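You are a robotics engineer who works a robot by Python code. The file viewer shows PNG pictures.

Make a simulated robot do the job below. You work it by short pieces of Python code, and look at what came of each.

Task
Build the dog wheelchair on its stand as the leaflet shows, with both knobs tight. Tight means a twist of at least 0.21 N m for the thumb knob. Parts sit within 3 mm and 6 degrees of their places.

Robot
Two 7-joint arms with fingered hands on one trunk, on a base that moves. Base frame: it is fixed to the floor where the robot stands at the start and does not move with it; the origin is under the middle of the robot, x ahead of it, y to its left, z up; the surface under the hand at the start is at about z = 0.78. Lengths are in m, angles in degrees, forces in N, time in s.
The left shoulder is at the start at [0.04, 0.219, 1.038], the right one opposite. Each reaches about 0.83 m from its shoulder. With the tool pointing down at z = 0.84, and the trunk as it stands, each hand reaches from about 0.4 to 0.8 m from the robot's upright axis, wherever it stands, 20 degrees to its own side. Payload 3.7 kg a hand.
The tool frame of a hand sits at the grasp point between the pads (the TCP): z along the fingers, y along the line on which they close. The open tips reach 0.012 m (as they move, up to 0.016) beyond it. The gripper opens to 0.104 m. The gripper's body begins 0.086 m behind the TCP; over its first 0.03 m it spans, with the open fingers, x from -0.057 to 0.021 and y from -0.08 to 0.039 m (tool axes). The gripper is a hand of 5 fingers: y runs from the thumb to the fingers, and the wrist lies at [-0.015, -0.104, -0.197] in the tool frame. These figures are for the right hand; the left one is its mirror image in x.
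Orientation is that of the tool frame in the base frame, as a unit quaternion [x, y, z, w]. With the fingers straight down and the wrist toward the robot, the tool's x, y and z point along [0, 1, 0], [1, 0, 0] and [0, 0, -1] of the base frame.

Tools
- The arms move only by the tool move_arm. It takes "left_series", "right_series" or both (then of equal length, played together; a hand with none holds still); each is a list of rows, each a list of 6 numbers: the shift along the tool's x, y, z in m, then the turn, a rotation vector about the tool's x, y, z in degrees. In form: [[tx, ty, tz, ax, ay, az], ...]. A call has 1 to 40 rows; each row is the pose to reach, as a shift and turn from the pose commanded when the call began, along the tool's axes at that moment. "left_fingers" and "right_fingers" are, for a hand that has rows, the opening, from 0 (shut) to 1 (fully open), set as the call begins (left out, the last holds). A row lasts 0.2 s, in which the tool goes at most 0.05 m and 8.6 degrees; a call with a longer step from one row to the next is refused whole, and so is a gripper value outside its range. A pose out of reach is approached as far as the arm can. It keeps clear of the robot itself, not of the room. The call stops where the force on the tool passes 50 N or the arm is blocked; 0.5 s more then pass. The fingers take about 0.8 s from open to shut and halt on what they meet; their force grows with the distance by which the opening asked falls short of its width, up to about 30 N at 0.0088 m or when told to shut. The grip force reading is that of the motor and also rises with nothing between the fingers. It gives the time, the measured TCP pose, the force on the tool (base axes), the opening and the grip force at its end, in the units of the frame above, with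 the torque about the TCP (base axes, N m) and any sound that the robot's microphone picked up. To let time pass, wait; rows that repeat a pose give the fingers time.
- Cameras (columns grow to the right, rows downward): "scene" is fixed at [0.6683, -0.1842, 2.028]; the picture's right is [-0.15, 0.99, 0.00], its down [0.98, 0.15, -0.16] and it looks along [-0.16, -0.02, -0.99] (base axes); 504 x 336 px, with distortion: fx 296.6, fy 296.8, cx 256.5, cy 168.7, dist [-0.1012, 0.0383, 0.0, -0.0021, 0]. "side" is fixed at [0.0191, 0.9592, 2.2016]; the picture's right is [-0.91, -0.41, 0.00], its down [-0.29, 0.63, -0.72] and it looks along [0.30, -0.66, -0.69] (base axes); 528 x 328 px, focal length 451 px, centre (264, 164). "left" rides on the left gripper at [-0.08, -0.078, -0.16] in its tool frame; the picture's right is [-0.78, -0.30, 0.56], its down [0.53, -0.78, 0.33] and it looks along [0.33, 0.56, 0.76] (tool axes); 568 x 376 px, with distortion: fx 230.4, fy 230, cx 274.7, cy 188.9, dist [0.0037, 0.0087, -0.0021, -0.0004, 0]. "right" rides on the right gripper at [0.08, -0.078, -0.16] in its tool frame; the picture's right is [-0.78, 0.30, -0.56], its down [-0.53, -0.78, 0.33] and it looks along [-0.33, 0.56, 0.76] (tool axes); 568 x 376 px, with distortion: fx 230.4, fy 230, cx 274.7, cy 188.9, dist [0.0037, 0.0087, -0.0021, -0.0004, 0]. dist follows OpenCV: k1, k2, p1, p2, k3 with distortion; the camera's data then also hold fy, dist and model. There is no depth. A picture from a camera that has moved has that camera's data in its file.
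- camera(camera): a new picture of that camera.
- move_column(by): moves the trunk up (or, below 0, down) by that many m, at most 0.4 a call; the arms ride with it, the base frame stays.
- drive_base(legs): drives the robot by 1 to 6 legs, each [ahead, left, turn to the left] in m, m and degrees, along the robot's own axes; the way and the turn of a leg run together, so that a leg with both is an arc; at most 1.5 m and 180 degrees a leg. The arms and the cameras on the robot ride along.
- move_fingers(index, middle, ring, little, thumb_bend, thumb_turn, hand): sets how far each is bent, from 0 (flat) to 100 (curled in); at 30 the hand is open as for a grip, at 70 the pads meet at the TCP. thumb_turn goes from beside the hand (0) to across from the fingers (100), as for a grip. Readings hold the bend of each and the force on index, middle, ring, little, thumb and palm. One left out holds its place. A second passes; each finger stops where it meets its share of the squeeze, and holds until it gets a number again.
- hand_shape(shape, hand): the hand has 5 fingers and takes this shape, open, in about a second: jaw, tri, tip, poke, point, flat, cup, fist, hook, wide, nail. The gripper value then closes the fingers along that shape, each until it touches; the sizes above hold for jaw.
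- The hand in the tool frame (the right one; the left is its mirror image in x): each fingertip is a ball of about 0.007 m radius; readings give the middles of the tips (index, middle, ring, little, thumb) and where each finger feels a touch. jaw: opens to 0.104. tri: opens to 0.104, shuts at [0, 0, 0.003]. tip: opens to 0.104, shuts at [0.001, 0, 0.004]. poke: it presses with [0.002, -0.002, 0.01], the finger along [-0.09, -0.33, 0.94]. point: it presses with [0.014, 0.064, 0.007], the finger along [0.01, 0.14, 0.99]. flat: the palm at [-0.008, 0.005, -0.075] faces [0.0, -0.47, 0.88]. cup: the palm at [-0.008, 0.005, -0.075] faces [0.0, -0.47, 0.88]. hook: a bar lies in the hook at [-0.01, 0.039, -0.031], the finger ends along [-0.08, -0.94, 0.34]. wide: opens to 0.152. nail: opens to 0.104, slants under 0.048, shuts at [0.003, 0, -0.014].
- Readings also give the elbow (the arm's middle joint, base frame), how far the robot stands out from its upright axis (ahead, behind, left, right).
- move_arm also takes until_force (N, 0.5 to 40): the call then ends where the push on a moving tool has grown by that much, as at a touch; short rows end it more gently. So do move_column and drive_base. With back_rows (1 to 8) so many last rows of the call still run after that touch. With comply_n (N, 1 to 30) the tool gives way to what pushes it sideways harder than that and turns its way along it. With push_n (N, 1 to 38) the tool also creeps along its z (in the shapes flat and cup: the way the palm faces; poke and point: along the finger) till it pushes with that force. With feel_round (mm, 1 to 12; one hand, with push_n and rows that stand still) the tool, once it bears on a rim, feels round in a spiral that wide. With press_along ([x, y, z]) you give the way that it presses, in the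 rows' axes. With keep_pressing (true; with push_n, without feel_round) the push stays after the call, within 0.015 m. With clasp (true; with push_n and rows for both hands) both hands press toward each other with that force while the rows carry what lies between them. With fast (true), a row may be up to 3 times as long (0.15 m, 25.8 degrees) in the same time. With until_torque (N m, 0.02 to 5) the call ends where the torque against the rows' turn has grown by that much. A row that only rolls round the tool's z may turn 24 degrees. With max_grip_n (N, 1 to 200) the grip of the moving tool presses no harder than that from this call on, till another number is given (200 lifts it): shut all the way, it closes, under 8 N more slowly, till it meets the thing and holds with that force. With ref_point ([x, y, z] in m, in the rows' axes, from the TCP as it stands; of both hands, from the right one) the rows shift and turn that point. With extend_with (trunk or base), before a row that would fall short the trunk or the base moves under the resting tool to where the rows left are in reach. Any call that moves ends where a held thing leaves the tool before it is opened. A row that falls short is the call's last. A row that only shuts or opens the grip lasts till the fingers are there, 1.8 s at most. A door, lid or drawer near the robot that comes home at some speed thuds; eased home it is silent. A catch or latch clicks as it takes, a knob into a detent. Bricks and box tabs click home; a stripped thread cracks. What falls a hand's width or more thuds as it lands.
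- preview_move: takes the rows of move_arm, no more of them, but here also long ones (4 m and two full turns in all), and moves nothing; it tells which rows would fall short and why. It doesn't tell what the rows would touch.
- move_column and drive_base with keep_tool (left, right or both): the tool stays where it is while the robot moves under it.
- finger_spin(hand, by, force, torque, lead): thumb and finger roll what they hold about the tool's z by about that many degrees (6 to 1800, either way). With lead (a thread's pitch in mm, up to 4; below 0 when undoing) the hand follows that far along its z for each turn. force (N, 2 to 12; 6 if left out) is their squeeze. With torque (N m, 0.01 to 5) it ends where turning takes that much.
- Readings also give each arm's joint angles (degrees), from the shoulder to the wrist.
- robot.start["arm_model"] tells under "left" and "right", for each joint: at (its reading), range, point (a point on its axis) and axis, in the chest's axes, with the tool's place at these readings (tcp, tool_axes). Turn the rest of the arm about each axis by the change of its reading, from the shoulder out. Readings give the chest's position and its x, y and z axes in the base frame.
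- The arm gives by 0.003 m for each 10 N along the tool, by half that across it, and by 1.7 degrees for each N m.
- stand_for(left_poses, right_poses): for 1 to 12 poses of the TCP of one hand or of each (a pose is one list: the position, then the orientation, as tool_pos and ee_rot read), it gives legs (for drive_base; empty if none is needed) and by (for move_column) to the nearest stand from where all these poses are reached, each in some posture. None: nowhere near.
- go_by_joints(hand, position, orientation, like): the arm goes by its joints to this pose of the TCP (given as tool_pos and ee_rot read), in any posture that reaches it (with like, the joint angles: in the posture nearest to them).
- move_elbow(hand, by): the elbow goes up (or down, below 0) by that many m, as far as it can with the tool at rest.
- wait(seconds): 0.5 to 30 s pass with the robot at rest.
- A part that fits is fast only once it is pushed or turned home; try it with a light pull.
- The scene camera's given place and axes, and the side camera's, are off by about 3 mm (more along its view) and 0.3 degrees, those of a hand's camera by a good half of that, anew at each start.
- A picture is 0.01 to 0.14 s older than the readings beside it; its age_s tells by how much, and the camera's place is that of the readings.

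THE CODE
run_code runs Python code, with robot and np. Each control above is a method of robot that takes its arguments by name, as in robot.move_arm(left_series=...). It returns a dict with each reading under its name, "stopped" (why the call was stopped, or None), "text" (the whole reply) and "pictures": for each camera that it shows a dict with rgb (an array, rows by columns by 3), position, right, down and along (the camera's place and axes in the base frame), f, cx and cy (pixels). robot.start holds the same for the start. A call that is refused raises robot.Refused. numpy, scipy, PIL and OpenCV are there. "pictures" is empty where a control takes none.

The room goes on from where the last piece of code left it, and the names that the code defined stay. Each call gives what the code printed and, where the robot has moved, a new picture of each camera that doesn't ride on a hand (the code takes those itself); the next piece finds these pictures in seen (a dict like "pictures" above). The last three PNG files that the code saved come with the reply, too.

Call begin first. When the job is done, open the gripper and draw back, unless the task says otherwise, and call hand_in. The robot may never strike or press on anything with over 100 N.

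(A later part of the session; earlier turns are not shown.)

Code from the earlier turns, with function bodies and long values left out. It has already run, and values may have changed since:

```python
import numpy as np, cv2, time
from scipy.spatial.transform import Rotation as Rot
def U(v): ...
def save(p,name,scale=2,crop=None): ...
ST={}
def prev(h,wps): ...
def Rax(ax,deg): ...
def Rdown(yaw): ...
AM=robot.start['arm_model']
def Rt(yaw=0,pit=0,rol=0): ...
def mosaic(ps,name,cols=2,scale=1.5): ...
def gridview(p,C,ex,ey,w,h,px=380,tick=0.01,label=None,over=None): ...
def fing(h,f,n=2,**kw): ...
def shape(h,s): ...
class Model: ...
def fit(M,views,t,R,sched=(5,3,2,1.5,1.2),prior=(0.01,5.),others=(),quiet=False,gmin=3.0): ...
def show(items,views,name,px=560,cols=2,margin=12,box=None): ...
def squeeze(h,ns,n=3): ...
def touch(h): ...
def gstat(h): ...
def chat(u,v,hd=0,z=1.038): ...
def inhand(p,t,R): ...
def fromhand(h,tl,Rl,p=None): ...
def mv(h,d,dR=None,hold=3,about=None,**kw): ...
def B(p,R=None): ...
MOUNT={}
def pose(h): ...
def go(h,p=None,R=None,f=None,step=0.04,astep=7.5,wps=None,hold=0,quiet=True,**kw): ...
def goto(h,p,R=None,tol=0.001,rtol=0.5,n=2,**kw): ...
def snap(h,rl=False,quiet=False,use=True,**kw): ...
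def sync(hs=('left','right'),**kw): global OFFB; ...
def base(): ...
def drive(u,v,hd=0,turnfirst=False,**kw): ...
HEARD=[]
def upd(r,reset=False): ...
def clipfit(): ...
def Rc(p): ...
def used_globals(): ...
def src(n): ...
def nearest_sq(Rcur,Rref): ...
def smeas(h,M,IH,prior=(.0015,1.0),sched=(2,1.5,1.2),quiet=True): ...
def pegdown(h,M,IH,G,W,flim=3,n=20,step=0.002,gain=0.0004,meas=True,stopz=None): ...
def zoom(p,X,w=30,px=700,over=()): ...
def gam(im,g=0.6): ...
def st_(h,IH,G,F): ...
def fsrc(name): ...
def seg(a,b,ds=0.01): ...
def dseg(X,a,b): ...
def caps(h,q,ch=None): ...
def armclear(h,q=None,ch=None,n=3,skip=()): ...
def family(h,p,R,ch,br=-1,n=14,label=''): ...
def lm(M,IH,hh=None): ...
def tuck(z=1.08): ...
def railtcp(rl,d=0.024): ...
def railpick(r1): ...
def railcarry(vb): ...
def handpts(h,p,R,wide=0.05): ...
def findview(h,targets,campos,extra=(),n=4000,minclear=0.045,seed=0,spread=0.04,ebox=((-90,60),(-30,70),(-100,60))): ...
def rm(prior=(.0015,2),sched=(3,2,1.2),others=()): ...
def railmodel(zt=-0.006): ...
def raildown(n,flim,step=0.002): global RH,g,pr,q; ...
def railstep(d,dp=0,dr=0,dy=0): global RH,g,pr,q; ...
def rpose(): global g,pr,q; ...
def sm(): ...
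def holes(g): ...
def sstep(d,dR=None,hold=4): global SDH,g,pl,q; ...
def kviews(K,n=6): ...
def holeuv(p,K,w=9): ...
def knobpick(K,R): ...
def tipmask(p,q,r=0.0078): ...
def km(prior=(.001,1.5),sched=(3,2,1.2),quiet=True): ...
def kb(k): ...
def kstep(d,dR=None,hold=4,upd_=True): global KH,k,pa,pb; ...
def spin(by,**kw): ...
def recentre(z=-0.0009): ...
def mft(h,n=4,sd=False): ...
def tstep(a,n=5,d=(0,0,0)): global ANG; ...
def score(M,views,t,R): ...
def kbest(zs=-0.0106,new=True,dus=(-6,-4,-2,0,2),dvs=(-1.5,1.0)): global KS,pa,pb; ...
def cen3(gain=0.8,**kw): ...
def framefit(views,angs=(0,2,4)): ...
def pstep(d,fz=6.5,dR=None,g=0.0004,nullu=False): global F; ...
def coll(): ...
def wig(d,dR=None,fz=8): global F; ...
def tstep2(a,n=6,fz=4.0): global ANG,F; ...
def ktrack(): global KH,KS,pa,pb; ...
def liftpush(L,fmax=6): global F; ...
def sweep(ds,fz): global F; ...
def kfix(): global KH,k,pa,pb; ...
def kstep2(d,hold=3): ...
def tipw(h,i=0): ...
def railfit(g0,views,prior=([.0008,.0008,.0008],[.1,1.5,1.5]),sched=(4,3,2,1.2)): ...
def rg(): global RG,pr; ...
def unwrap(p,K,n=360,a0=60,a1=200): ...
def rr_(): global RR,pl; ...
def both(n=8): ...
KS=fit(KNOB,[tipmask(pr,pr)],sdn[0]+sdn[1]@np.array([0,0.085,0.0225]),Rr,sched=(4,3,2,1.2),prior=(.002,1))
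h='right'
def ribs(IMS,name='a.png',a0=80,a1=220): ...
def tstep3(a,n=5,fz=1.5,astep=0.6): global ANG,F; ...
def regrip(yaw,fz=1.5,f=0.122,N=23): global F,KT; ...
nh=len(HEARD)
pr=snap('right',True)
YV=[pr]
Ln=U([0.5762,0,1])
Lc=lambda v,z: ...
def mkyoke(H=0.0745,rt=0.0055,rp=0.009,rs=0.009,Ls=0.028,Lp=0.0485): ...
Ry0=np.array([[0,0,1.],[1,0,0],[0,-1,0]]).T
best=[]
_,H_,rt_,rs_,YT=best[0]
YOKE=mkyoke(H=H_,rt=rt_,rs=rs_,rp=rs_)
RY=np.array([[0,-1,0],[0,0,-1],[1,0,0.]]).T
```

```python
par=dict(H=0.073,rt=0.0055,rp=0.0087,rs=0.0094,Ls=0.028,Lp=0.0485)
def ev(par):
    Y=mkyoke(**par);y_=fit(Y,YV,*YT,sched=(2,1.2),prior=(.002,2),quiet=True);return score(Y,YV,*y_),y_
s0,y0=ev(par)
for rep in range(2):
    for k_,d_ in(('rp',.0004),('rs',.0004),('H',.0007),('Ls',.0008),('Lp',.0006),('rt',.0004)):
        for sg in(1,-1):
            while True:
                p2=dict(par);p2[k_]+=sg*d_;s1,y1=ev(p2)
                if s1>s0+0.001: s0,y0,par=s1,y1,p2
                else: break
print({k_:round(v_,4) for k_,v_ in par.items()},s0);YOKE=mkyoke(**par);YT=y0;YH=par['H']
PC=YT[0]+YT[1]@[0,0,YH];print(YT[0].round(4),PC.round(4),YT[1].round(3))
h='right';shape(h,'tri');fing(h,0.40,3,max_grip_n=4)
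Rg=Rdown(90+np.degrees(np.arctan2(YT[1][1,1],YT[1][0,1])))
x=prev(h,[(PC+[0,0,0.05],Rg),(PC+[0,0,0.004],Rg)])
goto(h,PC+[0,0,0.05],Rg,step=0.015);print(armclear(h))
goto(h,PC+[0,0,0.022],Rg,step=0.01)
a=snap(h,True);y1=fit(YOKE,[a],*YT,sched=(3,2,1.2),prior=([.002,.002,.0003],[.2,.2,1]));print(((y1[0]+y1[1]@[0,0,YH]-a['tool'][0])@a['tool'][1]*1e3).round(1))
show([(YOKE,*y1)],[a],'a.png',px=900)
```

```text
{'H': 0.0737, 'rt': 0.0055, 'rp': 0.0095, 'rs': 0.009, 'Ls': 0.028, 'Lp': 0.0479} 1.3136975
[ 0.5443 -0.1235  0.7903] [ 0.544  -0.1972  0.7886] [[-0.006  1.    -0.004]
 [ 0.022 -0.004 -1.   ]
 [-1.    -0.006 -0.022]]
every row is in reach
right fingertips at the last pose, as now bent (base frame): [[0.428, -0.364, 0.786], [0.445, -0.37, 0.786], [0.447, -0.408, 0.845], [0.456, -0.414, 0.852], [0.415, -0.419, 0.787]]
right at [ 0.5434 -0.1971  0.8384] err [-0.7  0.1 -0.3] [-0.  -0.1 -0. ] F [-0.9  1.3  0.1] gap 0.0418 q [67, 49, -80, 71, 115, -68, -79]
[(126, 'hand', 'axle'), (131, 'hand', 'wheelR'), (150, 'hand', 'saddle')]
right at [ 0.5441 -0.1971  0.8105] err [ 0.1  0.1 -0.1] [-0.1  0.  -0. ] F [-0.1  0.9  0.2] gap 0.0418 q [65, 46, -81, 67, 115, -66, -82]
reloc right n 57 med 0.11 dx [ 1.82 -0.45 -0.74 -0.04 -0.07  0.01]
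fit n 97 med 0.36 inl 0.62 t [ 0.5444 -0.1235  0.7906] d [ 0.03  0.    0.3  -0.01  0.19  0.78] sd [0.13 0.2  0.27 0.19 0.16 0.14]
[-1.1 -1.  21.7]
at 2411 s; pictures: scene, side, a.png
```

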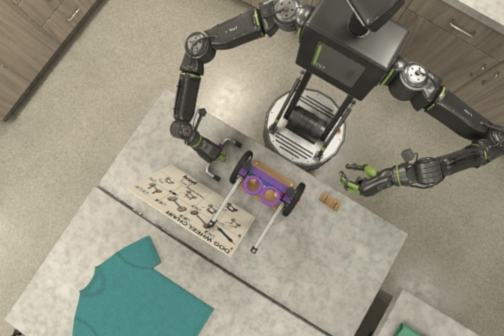

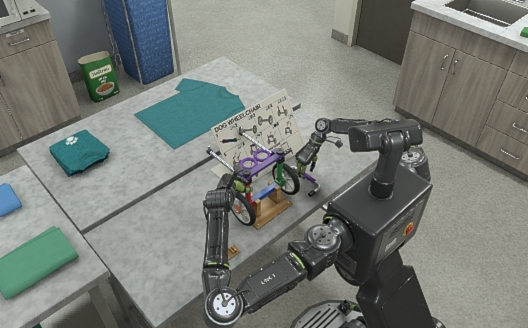

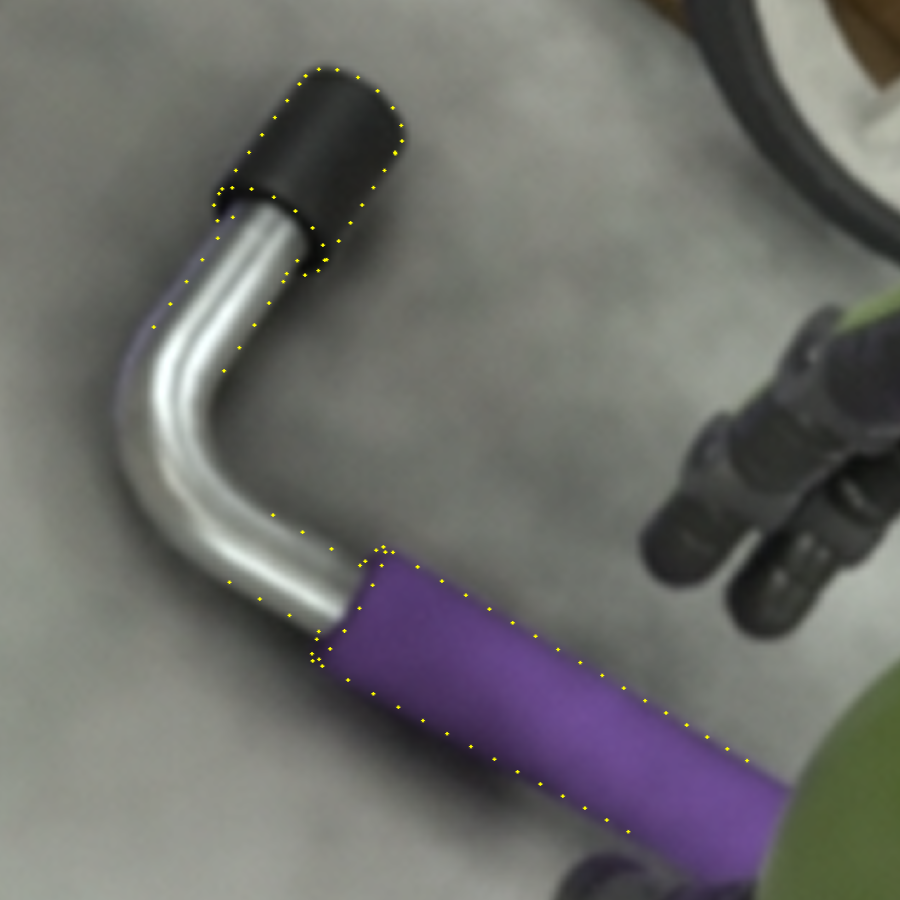

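```python
mv(h,[0.001,-0.001,-0.012],hold=2,step=0.004)
fing(h,0.30,3,max_grip_n=4)
for i in range(10):
    F=mv(h,[0,0,-0.001],hold=3);print(F.round(1),pose(h)[0][2].round(4),ST[h+'_finger forces'][:5])
    if F[2]>1.0: break
a=snap(h,True);y1=fit(YOKE,[a],*y1,sched=(3,2,1.2),prior=([.002,.002,.0003],[.2,.2,1]));print(a['tool'][0].round(4),((y1[0]+y1[1]@[0,0,YH]-a['tool'][0])@a['tool'][1]*1e3).round(1))
squeeze(h,[3],6);squeeze(h,[6,10],3);print(ST['right_fingertips'])
```

```text
[0.  0.1 0.2] 0.7975 [0.0, 0.0, 0.0, 0.0, 0.0]
[-0.1  0.1  0. ] 0.7964 [0.0, 0.1, 0.0, 0.0, 0.0]
[-0.1 -0.2 -0. ] 0.7952 [0.1, 0.0, 0.1, 0.0, 0.0]
[-0.1  0.2 -0.3] 0.7942 [0.0, 0.0, 0.1, 0.0, 0.0]
[ 0.3 -0.1 -0.1] 0.7931 [0.0, 0.1, 0.1, 0.0, 0.1]
[ 0.2 -0.1  0.5] 0.7921 [0.2, 0.0, 0.0, 0.1, 0.1]
[0.1 0.1 1.9] 0.7911 [1.1, 0.3, 0.0, 0.0, 0.9]
reloc right n 58 med 0.11 dx [-0.05  0.26 -0.75 -0.01 -0.04 -0.03]
fit n 89 med 0.37 inl 0.66 t [ 0.5443 -0.1236  0.7907] d [-0.06 -0.15  0.17 -0.03  0.1  -0.12] sd [0.13 0.23 0.26 0.19 0.16 0.15]
[ 0.5437 -0.1976  0.7922] [-1.2  0.3  3. ]
right t 2421.7 z 0.7916 gap 0.0142 ff [1.9, 1.8, 0.0, 0.1, 7.5] tips [[8, 13, 3], [-9, 13, 5], [0, -18, 2]] touch [[9.4, 7.7, 2.7], [-8.9, 7.1, 2.9], [1.2, -17.2, 8.0]] F [ 0.6 -1.4  4. ] M [-0.08  0.02 -0.01] 
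right t 2422.4 z 0.7916 gap 0.0118 ff [3.0, 4.0, 0.0, 0.0, 9.4] tips [[10, 13, 4], [-8, 12, 4], [0, -18, 2]] touch [[9.6, 8.4, 3.3], [-8.8, 7.7, 4.9], [2.3, -14.9, 5.0]] F [ 1.5 -1.2  3.3] M [-0.04  0.03  0.01] 
right t 2423.1 z 0.7916 gap 0.0117 ff [4.7, 4.5, 0.0, 0.0, 13.2] tips [[8, 12, 4], [-10, 12, 4], [0, -18, 2]] touch [[7.8, 7.8, 3.5], [-8.9, 7.4, 3.4], [1.3, -14.4, 4.6]] F [-0.7 -1.2  2.9] M [-0.09 -0.02 -0.05] 
[[0.0081, 0.0123, 0.0043], [-0.0095, 0.0121, 0.0042], [-0.0249, -0.0052, -0.0649], [-0.0368, -0.0063, -0.0705], [-0.0001, -0.0178, 0.0025]]
at 2423 s; pictures: scene, side
```

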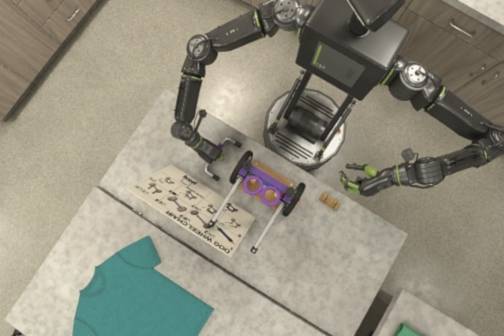

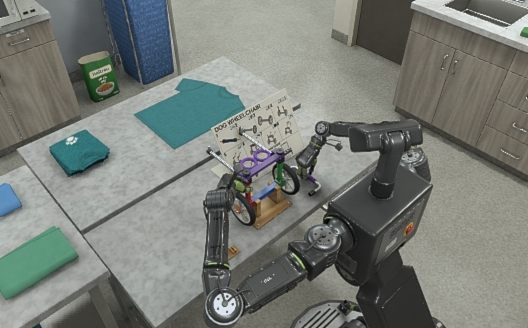

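```python
def ymeas(views=None,prior=(.0015,[3,3,3]),pr_=True):
    global YS,YI,a
    a=snap(h,True,quiet=True)
    YS=fit(YOKE,[a]+(views or []),*fromhand(h,*YI,p=a),sched=(4,3,2,1.2),prior=prior,quiet=True);YI=inhand(a,*YS)
    if pr_: print('pad in hand',((YI[0]+YI[1]@[0,0,YH])*1e3).round(1),'leg dir',(-YI[1][:,2]).round(3),'pad dir',YI[1][:,1].round(3))
YI=inhand(a,*y1)
mv(h,[0,0,0.003],hold=3,step=0.001);gstat(h);ymeas()
mv(h,[0,0,0.011],hold=3,step=0.003);gstat(h);ymeas()
upd(robot.wait(seconds=8));gstat(h);ymeas();print(ST['right_mean force'])
show([(YOKE,*YS)],[a],'a.png',px=900)
```

```text
right t 2424.4 z 0.7944 gap 0.0128 ff [5.1, 5.1, 0.1, 0.0, 10.0] tips [[9, 13, 4], [-10, 12, 4], [1, -17, 3]] touch [[9.3, 8.1, 3.0], [-9.2, 7.1, 3.2], [0.4, -12.2, 2.8]] F [ 1.3 -0.  -0.8] M [ 0.   -0.01 -0.02] 
pad in hand [-0.  -1.5  4.5] leg dir [-0.027  0.999 -0.045] pad dir [-1.    -0.027  0.008]
right t 2425.9 z 0.8054 gap 0.0128 ff [5.0, 5.0, 0.0, 0.0, 10.1] tips [[9, 13, 4], [-10, 12, 4], [1, -17, 3]] touch [[8.7, 8.7, 2.4], [-8.1, 7.1, 2.4], [-0.4, -11.8, 3.0]] F [-0.4  0.3 -1.1] M [-0.02 -0.03 -0.02] 
pad in hand [-1.  -2.6  1.2] leg dir [-0.02  1.   -0.01] pad dir [-1.    -0.019  0.019]
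right t 2433.9 z 0.8055 gap 0.0115 ff [5.3, 5.3, 0.0, 0.0, 10.5] tips [[9, 13, 4], [-10, 12, 4], [1, -16, 3]] touch [[9.0, 7.9, 2.6], [-8.3, 8.2, 3.0], [0.8, -11.6, 3.0]] F [-0.5  0.8 -0.7] M [-0.01 -0.03 -0.03] 
pad in hand [-0.2 -3.3 -0.6] leg dir [-0.041  0.999  0.007] pad dir [-0.999 -0.041 -0.003]
[-0.01, 0.03, -0.69]
at 2434 s; pictures: scene, side, a.png
```

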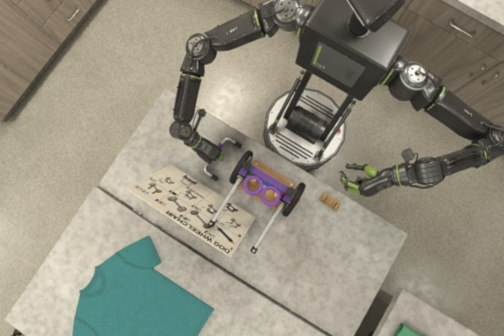

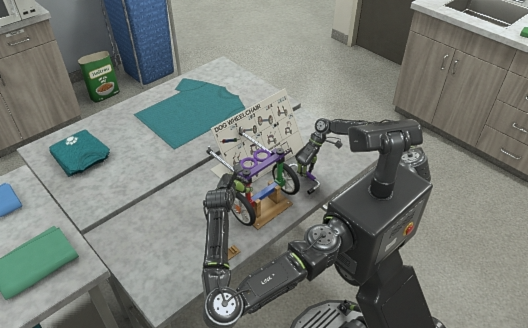

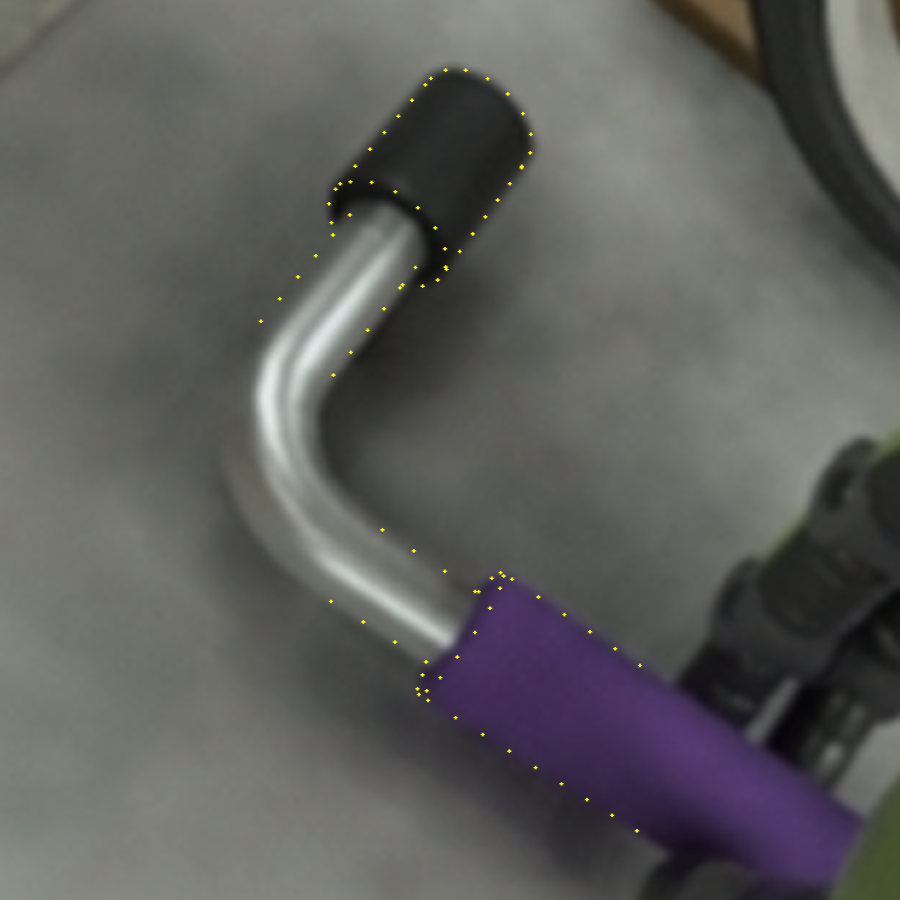

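```python
squeeze(h,[13],2)
p0,R0=pose(h)
from scipy.spatial.transform import Slerp
sl=Slerp([0,1],Rot.from_matrix([R0,RY]))
P1=np.array([0.56,-0.22,1.10]);P2=np.array([0.70,-0.11,1.21])
wl=[(np.array([0.545,-0.215,0.90]),R0),(P1,R0)]+[(P1+(P2-P1)*s_,sl(s_).as_matrix()) for s_ in(0.25,0.5,0.75,1)]
x=prev(h,wl)
assert 'every row is in reach' in x['text']
for w_ in wl:
    go(h,*w_,step=0.025,astep=5,hold=1);print(ST['right_joint angles'],armclear(h,n=1),ST[h+'_finger forces'][:5],[t_ for t_ in touch(h) if t_])
    if ST[h+'_finger forces'][4]<6: break
ymeas();save(a,'a.png',2)
```

```text
right t 2434.6 z 0.8055 gap 0.0111 ff [6.3, 6.4, 0.1, 0.0, 12.8] tips [[7, 13, 4], [-10, 12, 4], [0, -17, 3]] touch [[9.4, 7.9, 4.6], [-9.2, 8.0, 2.9], [0.1, -11.5, 3.2]] F [-1.1 -0.1 -0.8] M [ 0.   -0.03 -0.01] 
every row is in reach
right fingertips at the last pose, as now bent (base frame): [[0.605, -0.38, 1.196], [0.611, -0.365, 1.197], [0.554, -0.323, 1.214], [0.554, -0.31, 1.215], [0.607, -0.373, 1.226]]
[73.7, 51.7, -78.8, 72.8, 116.9, -74.5, -76.2] [(167, 'hand', 'saddle')] [6.5, 7.1, 0.1, 0.0, 13.5] [[9.0, 7.7, 3.2], [-9.0, 7.0, 2.1], [0.1, -13.0, 2.1]]
[93.9, 47.6, -73.4, 65.8, 119.6, -95.3, -64.9] [(262, 'hand', 'green')] [6.6, 7.1, 0.0, 0.0, 13.6] [[9.1, 7.7, 2.3], [-9.2, 6.6, 2.5], [0.2, -12.5, 1.0]]
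[101.5, 40.8, -77.8, 70.5, 106.1, -94.3, -78.5] [(238, 'hand', 'green')] [6.6, 7.2, 0.1, 0.0, 13.3] [[9.1, 7.4, 3.6], [-9.3, 6.8, 3.5], [-0.6, -12.3, 1.7]]
[105.3, 36.7, -80.6, 79.1, 91.1, -90.7, -90.4] [(218, 'hand', 'green')] [6.5, 7.4, 0.0, 0.0, 13.4] [[9.8, 8.3, 3.2], [-8.6, 6.7, 2.5], [0.2, -12.8, 1.9]]
[107.7, 34.6, -85.6, 87.1, 75.9, -83.3, -103.2] [(198, 'hand', 'green')] [6.7, 7.1, 0.0, 0.0, 13.1] [[8.7, 8.4, 3.3], [-9.2, 6.7, 2.9], [0.0, -11.9, 2.5]]
[107.4, 35.5, -90.2, 93.3, 58.9, -71.7, -117.5] [(177, 'hand', 'green')] [6.7, 7.1, 0.0, 0.0, 13.1] [[8.7, 8.2, 3.3], [-8.7, 6.3, 3.5], [0.1, -11.7, 2.2]]
pad in hand [-0.4 -6.  -5.2] leg dir [-0.014  0.998  0.068] pad dir [-0.999 -0.017  0.028]
at 2447 s; pictures: scene, side, a.png
```

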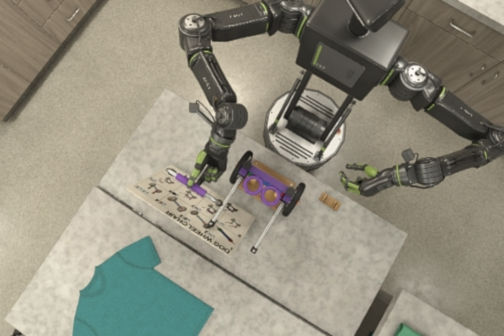

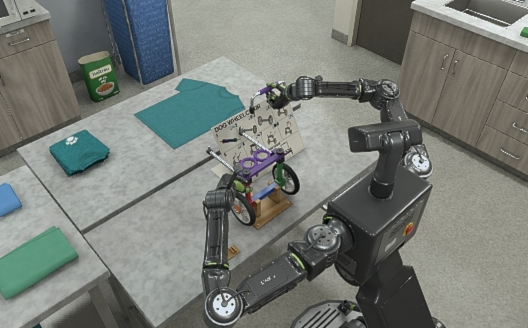

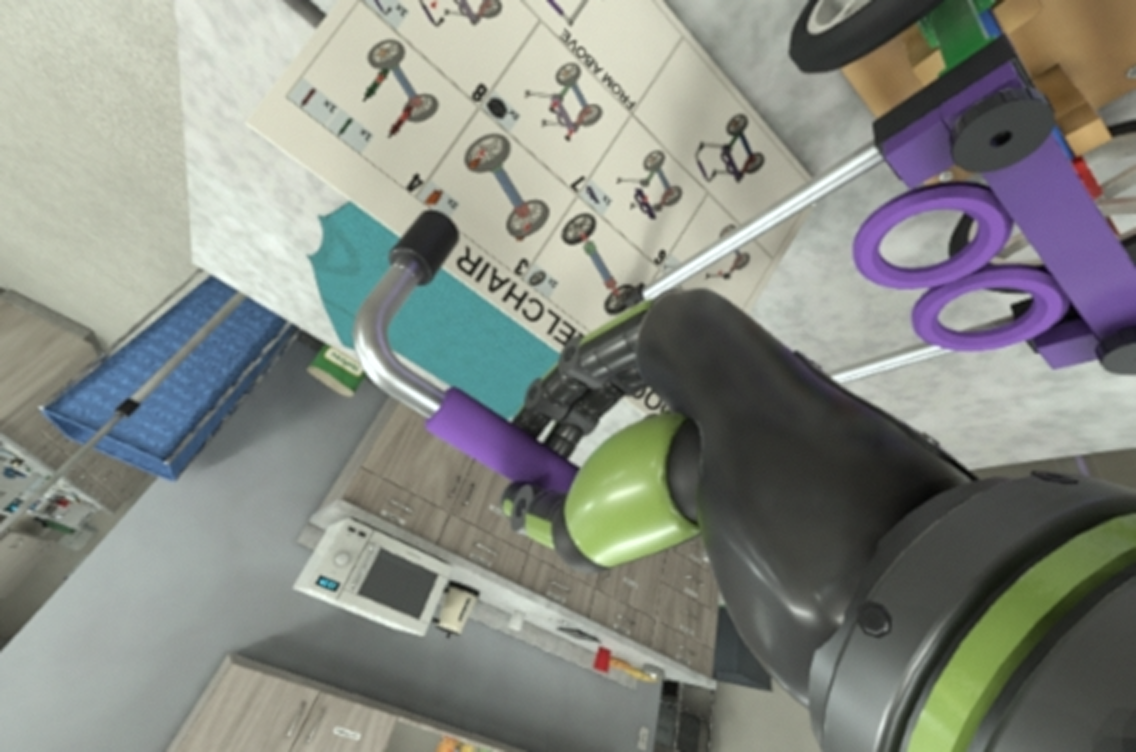

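```python
go('left',*B([0.42,0.24,1.16],Rt(-20,10,-40)),step=0.03)
drive(0.075,0.21,0);sync();gstat('right')
PG=np.array([0.779,-0.031,1.012]);PR=np.array([0.779,0.139,1.012])
go('right',[0.775,0.054,1.15],RY,step=0.02,hold=1);print(ST['right_joint angles'],armclear('right'))
x=prev('right',[([0.777,0.054,1.06],RY)])
ext=[handpts('right',np.array([0.777,0.054,z_]),RY) for z_ in(1.06,1.1,1.15)]+[seg([0.779,0.139,1.0],[0.779,0.139,1.15])]
vv=findview('left',[PR,PG,PR+[0,0,0.06],PR-[0,0,0.03],PG+[0,0,0.06],PR+[0.02,0,0],PR-[0.05,0,0]],np.array([0.74,0.28,1.04]),ext,n=15000,minclear=0.05,ebox=((-130,20),(-30,100),(-120,60)))
```

```text
base [ 0.0746  0.2115 -0.6   ] 
reloc left n 29 med 0.17 dx [-0.23  1.01  0.11 -0.    0.01  0.04]
reloc right n 106 med 0.15 dx [ 1.31  1.05  2.45  0.01 -0.1  -0.05]
OFFB [0.1 0.4 0.8]
right t 2449.9 z 1.2099 gap 0.0117 ff [6.5, 6.9, 0.1, 0.1, 12.7] tips [[9, 12, 4], [-10, 12, 4], [0, -17, 3]] touch [[9.5, 8.0, 2.9], [-7.9, 7.3, 2.9], [0.6, -12.5, 3.7]] F [-0.5 -0.1 -1.4] M [ 0.01  0.02 -0.02] 
[100.2, 31.2, -92.4, 85.7, 52.5, -64.3, -116.4] [(128, 'hand', 'saddle'), (145, 'hand', 'red'), (150, 'wrist', 'saddle')]
every row is in reach
right fingertips at the last pose, as now bent (base frame): [[0.739, -0.259, 1.047], [0.746, -0.242, 1.047], [0.688, -0.201, 1.064], [0.688, -0.188, 1.065], [0.741, -0.25, 1.076]]
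at 2451 s; pictures: scene, side
```

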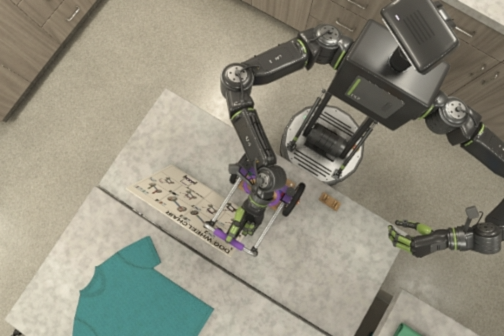

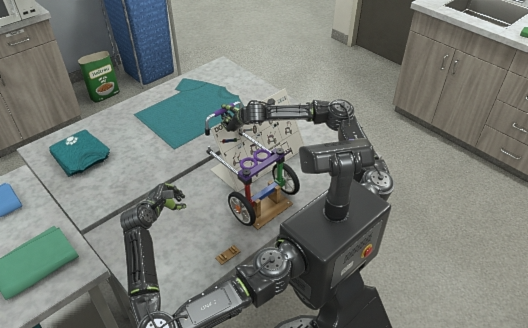

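```python
for cp in([0.70,0.30,1.04],[0.66,0.29,1.03],[0.66,0.32,1.08]):
    print(cp)
    vv=findview('left',[PR,PG,PR+[0,0,0.06],PR-[0,0,0.03],PG+[0,0,0.06],PR+[0.02,0,0]],np.array(cp),ext,n=12000,minclear=0.055,spread=0.02,ebox=((-90,10),(-20,90),(-100,50)))
```

```text
[0.7, 0.3, 1.04]
[  4.   2. -78.] [0.788 0.167 0.935] cam [0.697 0.301 1.042] clr 0.059 [[380.0, 193.0], [442.0, 230.0], [464.0, 132.0], [348.0, 216.0], [497.0, 200.0], [366.0, 174.0]] [59.0, 4.0, -52.0, 28.0, 141.0, -28.0, -19.0] (115, 'hand', 'railR')
[  1.   5. -77.] [0.785 0.167 0.932] cam [0.696 0.303 1.038] clr 0.057 [[376.0, 178.0], [437.0, 212.0], [453.0, 112.0], [346.0, 204.0], [486.0, 178.0], [361.0, 161.0]] [62.0, 1.0, -51.0, 18.0, 145.0, -37.0, -29.0] (118, 'hand', 'railR')
[  2.   5. -74.] [0.789 0.174 0.928] cam [0.698 0.304 1.04 ] clr 0.064 [[387.0, 179.0], [451.0, 211.0], [467.0, 110.0], [357.0, 206.0], [504.0, 176.0], [371.0, 162.0]] [62.0, 2.0, -53.0, 22.0, 143.0, -33.0, -26.0] (122, 'hand', 'railR')
[ -8.  -3. -72.] [0.752 0.161 0.911] cam [0.7   0.297 1.04 ] clr 0.067 [[375.0, 127.0], [436.0, 158.0], [468.0, 46.0], [342.0, 155.0], [492.0, 121.0], [360.0, 107.0]] [63.0, 4.0, -63.0, 23.0, 139.0, -41.0, -13.0] (116, 'hand', 'railR')
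[0.66, 0.29, 1.03]
[-45.  47.  -7.] [0.825 0.206 0.97 ] cam [0.66 0.29 1.03] clr 0.06 [[340.0, 136.0], [417.0, 78.0], [301.0, 67.0], [358.0, 168.0], [394.0, 31.0], [322.0, 145.0]] [81.0, 3.0, -132.0, 18.0, 55.0, 41.0, 69.0] (107, 'cam', 'railR')
[ -7.  21. -60.] [0.771 0.176 0.919] cam [0.659 0.29  1.03 ] clr 0.057 [[346.0, 124.0], [435.0, 141.0], [382.0, 35.0], [332.0, 159.0], [466.0, 89.0], [328.0, 116.0]] [58.0, 7.0, -51.0, 34.0, 134.0, -31.0, -39.0] (107, 'cam', 'railR')
[-51.  46.  -1.] [0.826 0.208 0.975] cam [0.661 0.292 1.032] clr 0.06 [[337.0, 134.0], [407.0, 71.0], [293.0, 69.0], [358.0, 164.0], [380.0, 26.0], [320.0, 144.0]] [81.0, 3.0, -128.0, 18.0, 47.0, 40.0, 69.0] (110, 'cam', 'railR')
[-37.  51. -14.] [0.829 0.208 0.979] cam [0.66 0.29 1.03] clr 0.067 [[359.0, 149.0], [445.0, 98.0], [326.0, 78.0], [375.0, 184.0], [424.0, 48.0], [341.0, 156.0]] [78.0, 5.0, -114.0, 21.0, 44.0, 38.0, 67.0] (107, 'cam', 'railR')
[0.66, 0.32, 1.08]
[ -4.   8. -62.] [0.752 0.209 0.949] cam [0.662 0.319 1.081] clr 0.06 [[357.0, 157.0], [438.0, 167.0], [403.0, 94.0], [340.0, 182.0], [478.0, 127.0], [344.0, 145.0]] [64.0, 22.0, -73.0, 55.0, 131.0, -21.0, -2.0] (148, 'hand', 'railR')
[-12.  31. -53.] [0.788 0.21  0.985] cam [0.66 0.32 1.08] clr 0.058 [[349.0, 193.0], [425.0, 176.0], [362.0, 128.0], [343.0, 222.0], [439.0, 132.0], [332.0, 187.0]] [63.0, 13.0, -52.0, 39.0, 135.0, -33.0, -45.0] (152, 'hand', 'railR')
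[-10.  13. -56.] [0.753 0.215 0.948] cam [0.66  0.322 1.081] clr 0.062 [[350.0, 146.0], [430.0, 144.0], [384.0, 78.0], [337.0, 173.0], [461.0, 99.0], [336.0, 137.0]] [64.0, 20.0, -68.0, 50.0, 128.0, -28.0, -13.0] (153, 'hand', 'railR')
[ -1.   2. -64.] [0.74  0.208 0.94 ] cam [0.66  0.318 1.079] clr 0.067 [[366.0, 147.0], [447.0, 167.0], [422.0, 85.0], [345.0, 171.0], [494.0, 130.0], [354.0, 133.0]] [66.0, 25.0, -78.0, 60.0, 125.0, -18.0, 13.0] (147, 'hand', 'railR')
at 2451 s; pictures: none, as the robot has not moved
```

```python
RLv=Rt(-3,3,-70);pLv=np.array([0.682,0.308,1.045])-RLv@MOUNT['left'][0];print(pLv)
wl=[(np.array([0.62,0.38,1.08]),Rt(-10,5,-55)),(pLv+[-0.02,0.10,0.02],RLv),(pLv,RLv)]
x=prev('left',wl)
for w_ in wl: go('left',*w_,step=0.025,hold=1);print(armclear('left',n=2),ST['left_joint angles'])
go('right',[0.775,0.054,1.125],RY,step=0.01,hold=1)
pl=snap('left',True);pr=snap('right',True)
mosaic([pl,pr],'b.png',2,1.6)
mosaic([gam(zoom(pl,PR,35,600,[PR]),0.7),gam(zoom(pl,PG,25,600,[PG]),0.7),gam(zoom(pr,PG,25,600,[PG]),0.7)],'a.png',3,1)
```

```text
[0.7593 0.1806 0.9205]
every row is in reach
left fingertips at the last pose, as now bent (base frame): [[0.78, -0.137, 0.928], [0.783, -0.132, 0.912], [0.79, -0.068, 0.916], [0.794, -0.058, 0.908], [0.754, -0.12, 0.919]]
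[(326, 'wrist', 'table'), (330, 'hand', 'saddle')] [81.3, 63.3, -79.9, 94.9, 126.3, -35.4, 18.4]
[(151, 'wrist', 'table'), (157, 'hand', 'table')] [57.8, 29.2, -63.2, 55.2, 139.3, -31.3, -8.6]
[(131, 'wrist', 'table'), (132, 'hand', 'railR')] [59.3, 12.8, -61.9, 40.6, 135.3, -29.3, -11.0]
reloc left n 39 med 0.2 dx [-0.54 -0.85 -0.89 -0.01 -0.04 -0.02]
reloc right n 84 med 0.26 dx [-0.42  0.42  0.41 -0.01 -0.09 -0.12]
at 2461 s; pictures: scene, side, b.png, a.png
```

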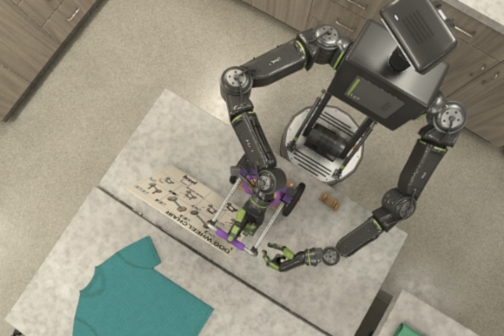

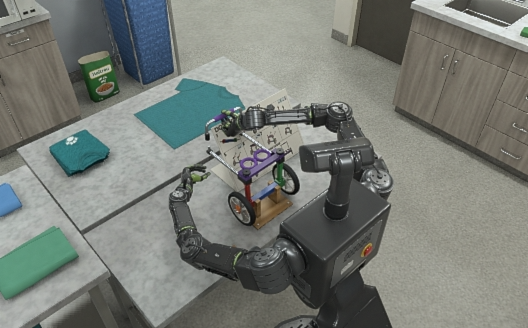

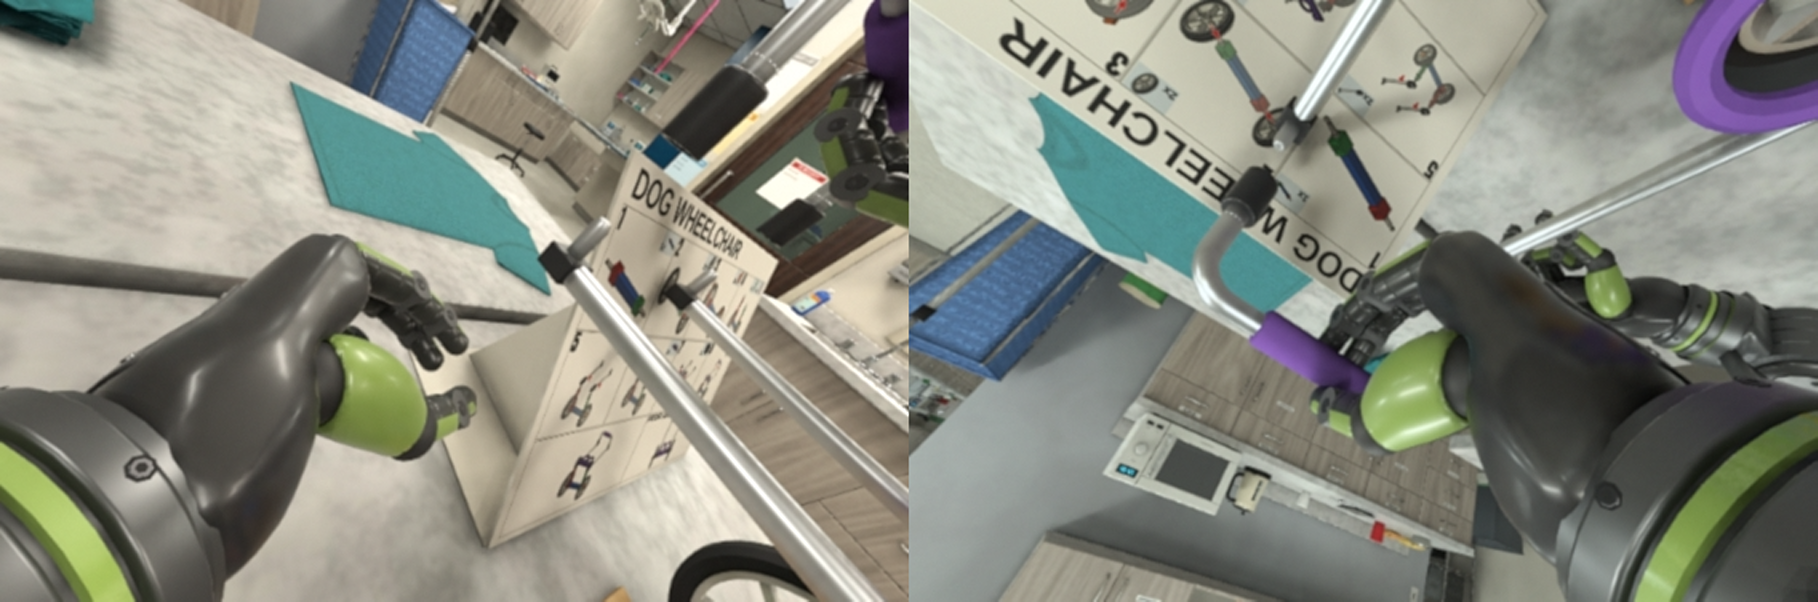

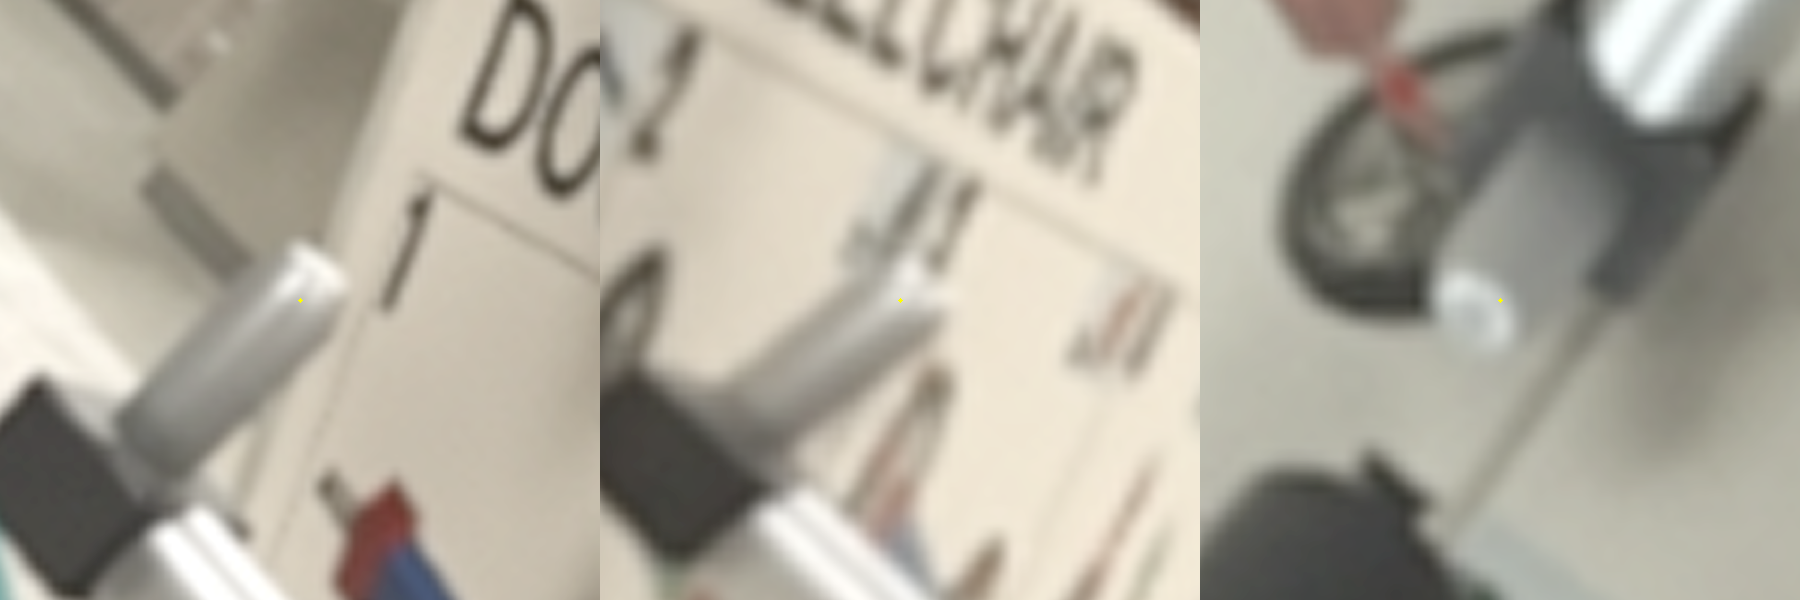

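```python
for n in ['ymeas','fit','show','zoom','tri','mv','go','snap','inhand','fromhand','mforce','mft','fing','squeeze','gstat']:
    try:
        print('#####',n); r=fsrc(n)
        if r: print(r)
    except Exception as e:
        print('ERR',n,e)
```

```text
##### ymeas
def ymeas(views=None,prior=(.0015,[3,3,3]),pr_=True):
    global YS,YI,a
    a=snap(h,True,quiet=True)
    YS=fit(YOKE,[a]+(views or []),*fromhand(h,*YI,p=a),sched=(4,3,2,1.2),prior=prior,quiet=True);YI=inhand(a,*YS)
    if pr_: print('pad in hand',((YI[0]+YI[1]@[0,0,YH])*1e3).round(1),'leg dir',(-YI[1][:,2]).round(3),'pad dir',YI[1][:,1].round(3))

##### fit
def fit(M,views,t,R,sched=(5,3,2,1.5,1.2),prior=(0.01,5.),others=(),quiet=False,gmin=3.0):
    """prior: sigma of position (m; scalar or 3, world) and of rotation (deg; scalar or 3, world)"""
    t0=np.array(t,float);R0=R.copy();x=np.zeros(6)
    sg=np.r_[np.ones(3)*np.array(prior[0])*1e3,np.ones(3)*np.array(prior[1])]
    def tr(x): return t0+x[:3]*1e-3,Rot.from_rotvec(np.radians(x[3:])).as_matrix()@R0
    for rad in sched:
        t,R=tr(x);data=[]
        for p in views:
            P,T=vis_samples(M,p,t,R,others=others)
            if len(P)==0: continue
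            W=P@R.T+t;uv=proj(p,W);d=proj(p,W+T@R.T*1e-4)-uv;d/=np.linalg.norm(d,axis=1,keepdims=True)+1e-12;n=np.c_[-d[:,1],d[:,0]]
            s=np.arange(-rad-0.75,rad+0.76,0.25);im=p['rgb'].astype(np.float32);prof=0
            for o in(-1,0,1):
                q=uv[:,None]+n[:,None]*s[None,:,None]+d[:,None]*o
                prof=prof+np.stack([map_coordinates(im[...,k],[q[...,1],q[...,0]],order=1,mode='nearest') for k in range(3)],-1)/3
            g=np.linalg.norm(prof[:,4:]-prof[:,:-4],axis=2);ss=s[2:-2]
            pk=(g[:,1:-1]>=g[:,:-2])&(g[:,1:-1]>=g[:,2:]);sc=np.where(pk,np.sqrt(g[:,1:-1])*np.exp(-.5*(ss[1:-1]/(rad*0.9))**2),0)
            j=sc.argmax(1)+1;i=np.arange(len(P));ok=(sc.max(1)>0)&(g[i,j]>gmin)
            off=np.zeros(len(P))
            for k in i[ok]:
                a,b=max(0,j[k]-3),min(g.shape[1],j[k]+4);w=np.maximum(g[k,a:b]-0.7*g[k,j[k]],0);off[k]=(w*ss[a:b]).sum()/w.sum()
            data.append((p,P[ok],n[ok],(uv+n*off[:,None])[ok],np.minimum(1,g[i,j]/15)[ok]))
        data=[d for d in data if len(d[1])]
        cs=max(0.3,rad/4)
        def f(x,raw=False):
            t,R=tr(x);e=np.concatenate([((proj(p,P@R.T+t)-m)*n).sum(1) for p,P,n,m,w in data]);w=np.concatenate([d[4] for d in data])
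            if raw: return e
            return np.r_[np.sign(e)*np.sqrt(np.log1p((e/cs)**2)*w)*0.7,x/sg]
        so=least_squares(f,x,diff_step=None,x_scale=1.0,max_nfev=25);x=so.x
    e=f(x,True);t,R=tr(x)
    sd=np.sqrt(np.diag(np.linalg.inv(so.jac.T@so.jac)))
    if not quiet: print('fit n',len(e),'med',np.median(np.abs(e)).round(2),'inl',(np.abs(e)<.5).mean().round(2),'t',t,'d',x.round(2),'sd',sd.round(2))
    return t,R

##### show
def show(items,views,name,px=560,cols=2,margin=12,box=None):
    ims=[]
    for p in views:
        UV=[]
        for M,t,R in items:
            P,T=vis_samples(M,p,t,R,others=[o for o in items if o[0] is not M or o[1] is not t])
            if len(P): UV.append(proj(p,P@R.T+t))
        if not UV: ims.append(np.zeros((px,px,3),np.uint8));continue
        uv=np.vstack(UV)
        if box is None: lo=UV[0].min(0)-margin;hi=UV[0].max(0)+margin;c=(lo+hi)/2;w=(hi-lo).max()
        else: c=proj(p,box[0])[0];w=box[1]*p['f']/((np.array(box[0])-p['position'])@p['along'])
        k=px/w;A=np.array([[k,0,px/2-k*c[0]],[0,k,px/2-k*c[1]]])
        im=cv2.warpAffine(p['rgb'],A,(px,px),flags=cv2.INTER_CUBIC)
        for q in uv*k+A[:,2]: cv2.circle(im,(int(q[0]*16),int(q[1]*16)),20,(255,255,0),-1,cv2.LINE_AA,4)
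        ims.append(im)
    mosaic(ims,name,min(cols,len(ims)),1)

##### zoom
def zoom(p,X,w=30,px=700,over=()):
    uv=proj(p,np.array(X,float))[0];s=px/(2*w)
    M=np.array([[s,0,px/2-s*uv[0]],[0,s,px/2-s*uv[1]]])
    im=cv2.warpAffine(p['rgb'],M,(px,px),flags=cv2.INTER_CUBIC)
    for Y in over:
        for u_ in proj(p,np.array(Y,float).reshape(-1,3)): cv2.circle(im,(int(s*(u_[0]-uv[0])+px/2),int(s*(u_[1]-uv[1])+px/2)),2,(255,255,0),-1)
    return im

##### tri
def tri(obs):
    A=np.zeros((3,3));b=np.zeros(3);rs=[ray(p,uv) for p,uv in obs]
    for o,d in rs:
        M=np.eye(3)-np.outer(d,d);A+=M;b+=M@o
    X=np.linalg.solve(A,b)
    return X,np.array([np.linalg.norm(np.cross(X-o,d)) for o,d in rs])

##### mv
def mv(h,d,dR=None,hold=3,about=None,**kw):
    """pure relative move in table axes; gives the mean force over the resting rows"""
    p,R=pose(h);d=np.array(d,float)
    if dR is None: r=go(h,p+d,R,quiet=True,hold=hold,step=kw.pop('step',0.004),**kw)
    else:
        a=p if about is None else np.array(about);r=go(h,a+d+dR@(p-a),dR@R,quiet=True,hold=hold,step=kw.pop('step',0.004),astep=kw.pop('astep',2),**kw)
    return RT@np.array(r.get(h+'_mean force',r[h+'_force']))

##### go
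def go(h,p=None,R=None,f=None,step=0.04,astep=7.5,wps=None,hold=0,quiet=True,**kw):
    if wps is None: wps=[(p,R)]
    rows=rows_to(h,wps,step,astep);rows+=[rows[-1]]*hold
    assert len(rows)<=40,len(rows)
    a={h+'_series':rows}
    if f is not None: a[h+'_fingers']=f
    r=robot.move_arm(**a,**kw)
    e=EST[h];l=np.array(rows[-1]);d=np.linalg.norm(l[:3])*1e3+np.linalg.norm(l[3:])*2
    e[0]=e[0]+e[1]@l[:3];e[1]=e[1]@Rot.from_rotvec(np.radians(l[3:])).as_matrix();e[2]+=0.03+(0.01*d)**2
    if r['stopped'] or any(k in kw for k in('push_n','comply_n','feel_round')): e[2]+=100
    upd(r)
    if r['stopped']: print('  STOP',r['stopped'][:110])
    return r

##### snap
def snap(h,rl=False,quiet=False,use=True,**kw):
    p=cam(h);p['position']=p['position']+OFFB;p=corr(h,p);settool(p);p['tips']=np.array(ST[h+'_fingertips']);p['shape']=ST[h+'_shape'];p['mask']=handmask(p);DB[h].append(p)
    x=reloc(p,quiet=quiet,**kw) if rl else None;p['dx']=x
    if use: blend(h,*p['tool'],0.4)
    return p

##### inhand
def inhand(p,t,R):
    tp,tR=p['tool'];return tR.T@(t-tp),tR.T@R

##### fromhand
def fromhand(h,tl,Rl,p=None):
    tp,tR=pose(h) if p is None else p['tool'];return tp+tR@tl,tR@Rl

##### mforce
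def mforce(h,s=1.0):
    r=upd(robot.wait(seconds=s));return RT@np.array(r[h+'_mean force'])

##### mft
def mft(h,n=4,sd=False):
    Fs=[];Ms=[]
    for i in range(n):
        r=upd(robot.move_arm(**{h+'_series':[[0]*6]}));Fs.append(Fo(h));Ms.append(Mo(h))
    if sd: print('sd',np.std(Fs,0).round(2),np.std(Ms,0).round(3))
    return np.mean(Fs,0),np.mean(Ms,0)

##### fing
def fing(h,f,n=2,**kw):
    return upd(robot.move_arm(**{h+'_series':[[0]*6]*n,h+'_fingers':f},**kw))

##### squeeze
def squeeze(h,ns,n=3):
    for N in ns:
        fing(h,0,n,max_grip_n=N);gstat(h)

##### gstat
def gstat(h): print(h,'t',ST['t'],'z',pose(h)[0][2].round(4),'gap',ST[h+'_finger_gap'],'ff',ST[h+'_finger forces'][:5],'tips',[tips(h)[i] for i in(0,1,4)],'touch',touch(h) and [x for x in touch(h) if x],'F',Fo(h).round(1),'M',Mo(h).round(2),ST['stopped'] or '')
at 2461 s; pictures: none, as the robot has not moved
```

```python
h='right'
print(pose('left'),pose('right'))
gstat('right')
pl=snap('left',True);pr=snap('right',True)
save(cv2.resize(pl['rgb'],None,fx=2,fy=2,interpolation=cv2.INTER_CUBIC),'a.png')
save(cv2.resize(pr['rgb'],None,fx=2,fy=2,interpolation=cv2.INTER_CUBIC),'b.png')
print(pl['position'],pr['position'])
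print(YS,YI,PG,PR)
```

```text
(array([0.7586, 0.1823, 0.9197]), array([[ 0.0653,  0.9973, -0.0337],
       [ 0.3404, -0.054 , -0.9387],
       [-0.938 ,  0.0498, -0.343 ]])) (array([0.775 , 0.0548, 1.1251]), array([[-0.0032,  0.0007,  1.    ],
       [-1.    ,  0.0005, -0.0032],
       [-0.0005, -1.    ,  0.0007]]))
right t 2460.7 z 1.1251 gap 0.0118 ff [7.1, 6.4, 0.0, 0.1, 12.6] tips [[7, 13, 4], [-10, 13, 4], [0, -17, 3]] touch [[8.0, 6.5, 3.3], [-8.6, 7.5, 2.1], [0.3, -11.7, 2.7]] F [-0.5 -0.2 -1.3] M [-0.    0.03 -0.04] 
reloc left n 39 med 0.18 dx [-0.64 -0.91 -0.95 -0.02 -0.04  0.  ]
reloc right n 84 med 0.27 dx [-0.41  0.38  0.42 -0.   -0.09 -0.11]
[0.6815 0.3093 1.0444] [ 0.614  -0.0228  1.2031]
(array([ 0.6982, -0.1106,  1.1427]), array([[ 0.9976,  0.0299, -0.0658],
       [-0.0307,  0.9995, -0.0096],
       [ 0.0658,  0.0117,  0.9977]])) (array([-0.0015,  0.0675, -0.0002]), array([[ 0.0289, -0.9995,  0.0145],
       [-0.0676, -0.0166, -0.9975],
       [ 0.9976,  0.0278, -0.0677]])) [ 0.779 -0.031  1.012] [0.779 0.139 1.012]
at 2461 s; pictures: none, as the robot has not moved
```

View /tmp/a.png

```text
The path /tmp/a.png does not exist. Please provide a valid path.
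```

```python
fsrc('save');fsrc('mosaic');fsrc('gam');fsrc('railfit');fsrc('framefit')
import os;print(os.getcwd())
```

```text
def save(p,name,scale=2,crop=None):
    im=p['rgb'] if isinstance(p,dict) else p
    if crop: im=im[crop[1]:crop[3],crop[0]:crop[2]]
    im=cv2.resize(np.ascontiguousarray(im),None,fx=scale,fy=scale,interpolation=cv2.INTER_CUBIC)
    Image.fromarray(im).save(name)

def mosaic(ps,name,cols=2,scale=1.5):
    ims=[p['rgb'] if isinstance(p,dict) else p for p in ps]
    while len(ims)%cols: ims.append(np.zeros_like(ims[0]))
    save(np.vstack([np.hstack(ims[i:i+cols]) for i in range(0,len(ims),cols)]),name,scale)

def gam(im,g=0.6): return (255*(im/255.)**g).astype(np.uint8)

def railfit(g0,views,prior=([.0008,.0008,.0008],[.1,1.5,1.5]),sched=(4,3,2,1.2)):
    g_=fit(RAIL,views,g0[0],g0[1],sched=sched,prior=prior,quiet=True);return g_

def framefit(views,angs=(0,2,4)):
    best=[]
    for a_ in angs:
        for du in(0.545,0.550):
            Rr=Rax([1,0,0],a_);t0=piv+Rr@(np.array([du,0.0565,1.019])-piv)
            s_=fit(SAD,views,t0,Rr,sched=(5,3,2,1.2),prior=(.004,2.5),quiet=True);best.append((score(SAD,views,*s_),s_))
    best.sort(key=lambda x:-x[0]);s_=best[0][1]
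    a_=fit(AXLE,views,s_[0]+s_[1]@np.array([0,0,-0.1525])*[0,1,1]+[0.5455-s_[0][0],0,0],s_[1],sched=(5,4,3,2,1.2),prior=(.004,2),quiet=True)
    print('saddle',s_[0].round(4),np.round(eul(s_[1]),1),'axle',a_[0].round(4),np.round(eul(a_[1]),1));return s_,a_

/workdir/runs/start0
at 2461 s; pictures: none, as the robot has not moved
```

```python
save(pl,'l.png',2);save(pr,'r.png',2)
```

```text
at 2461 s; pictures: l.png, r.png
```

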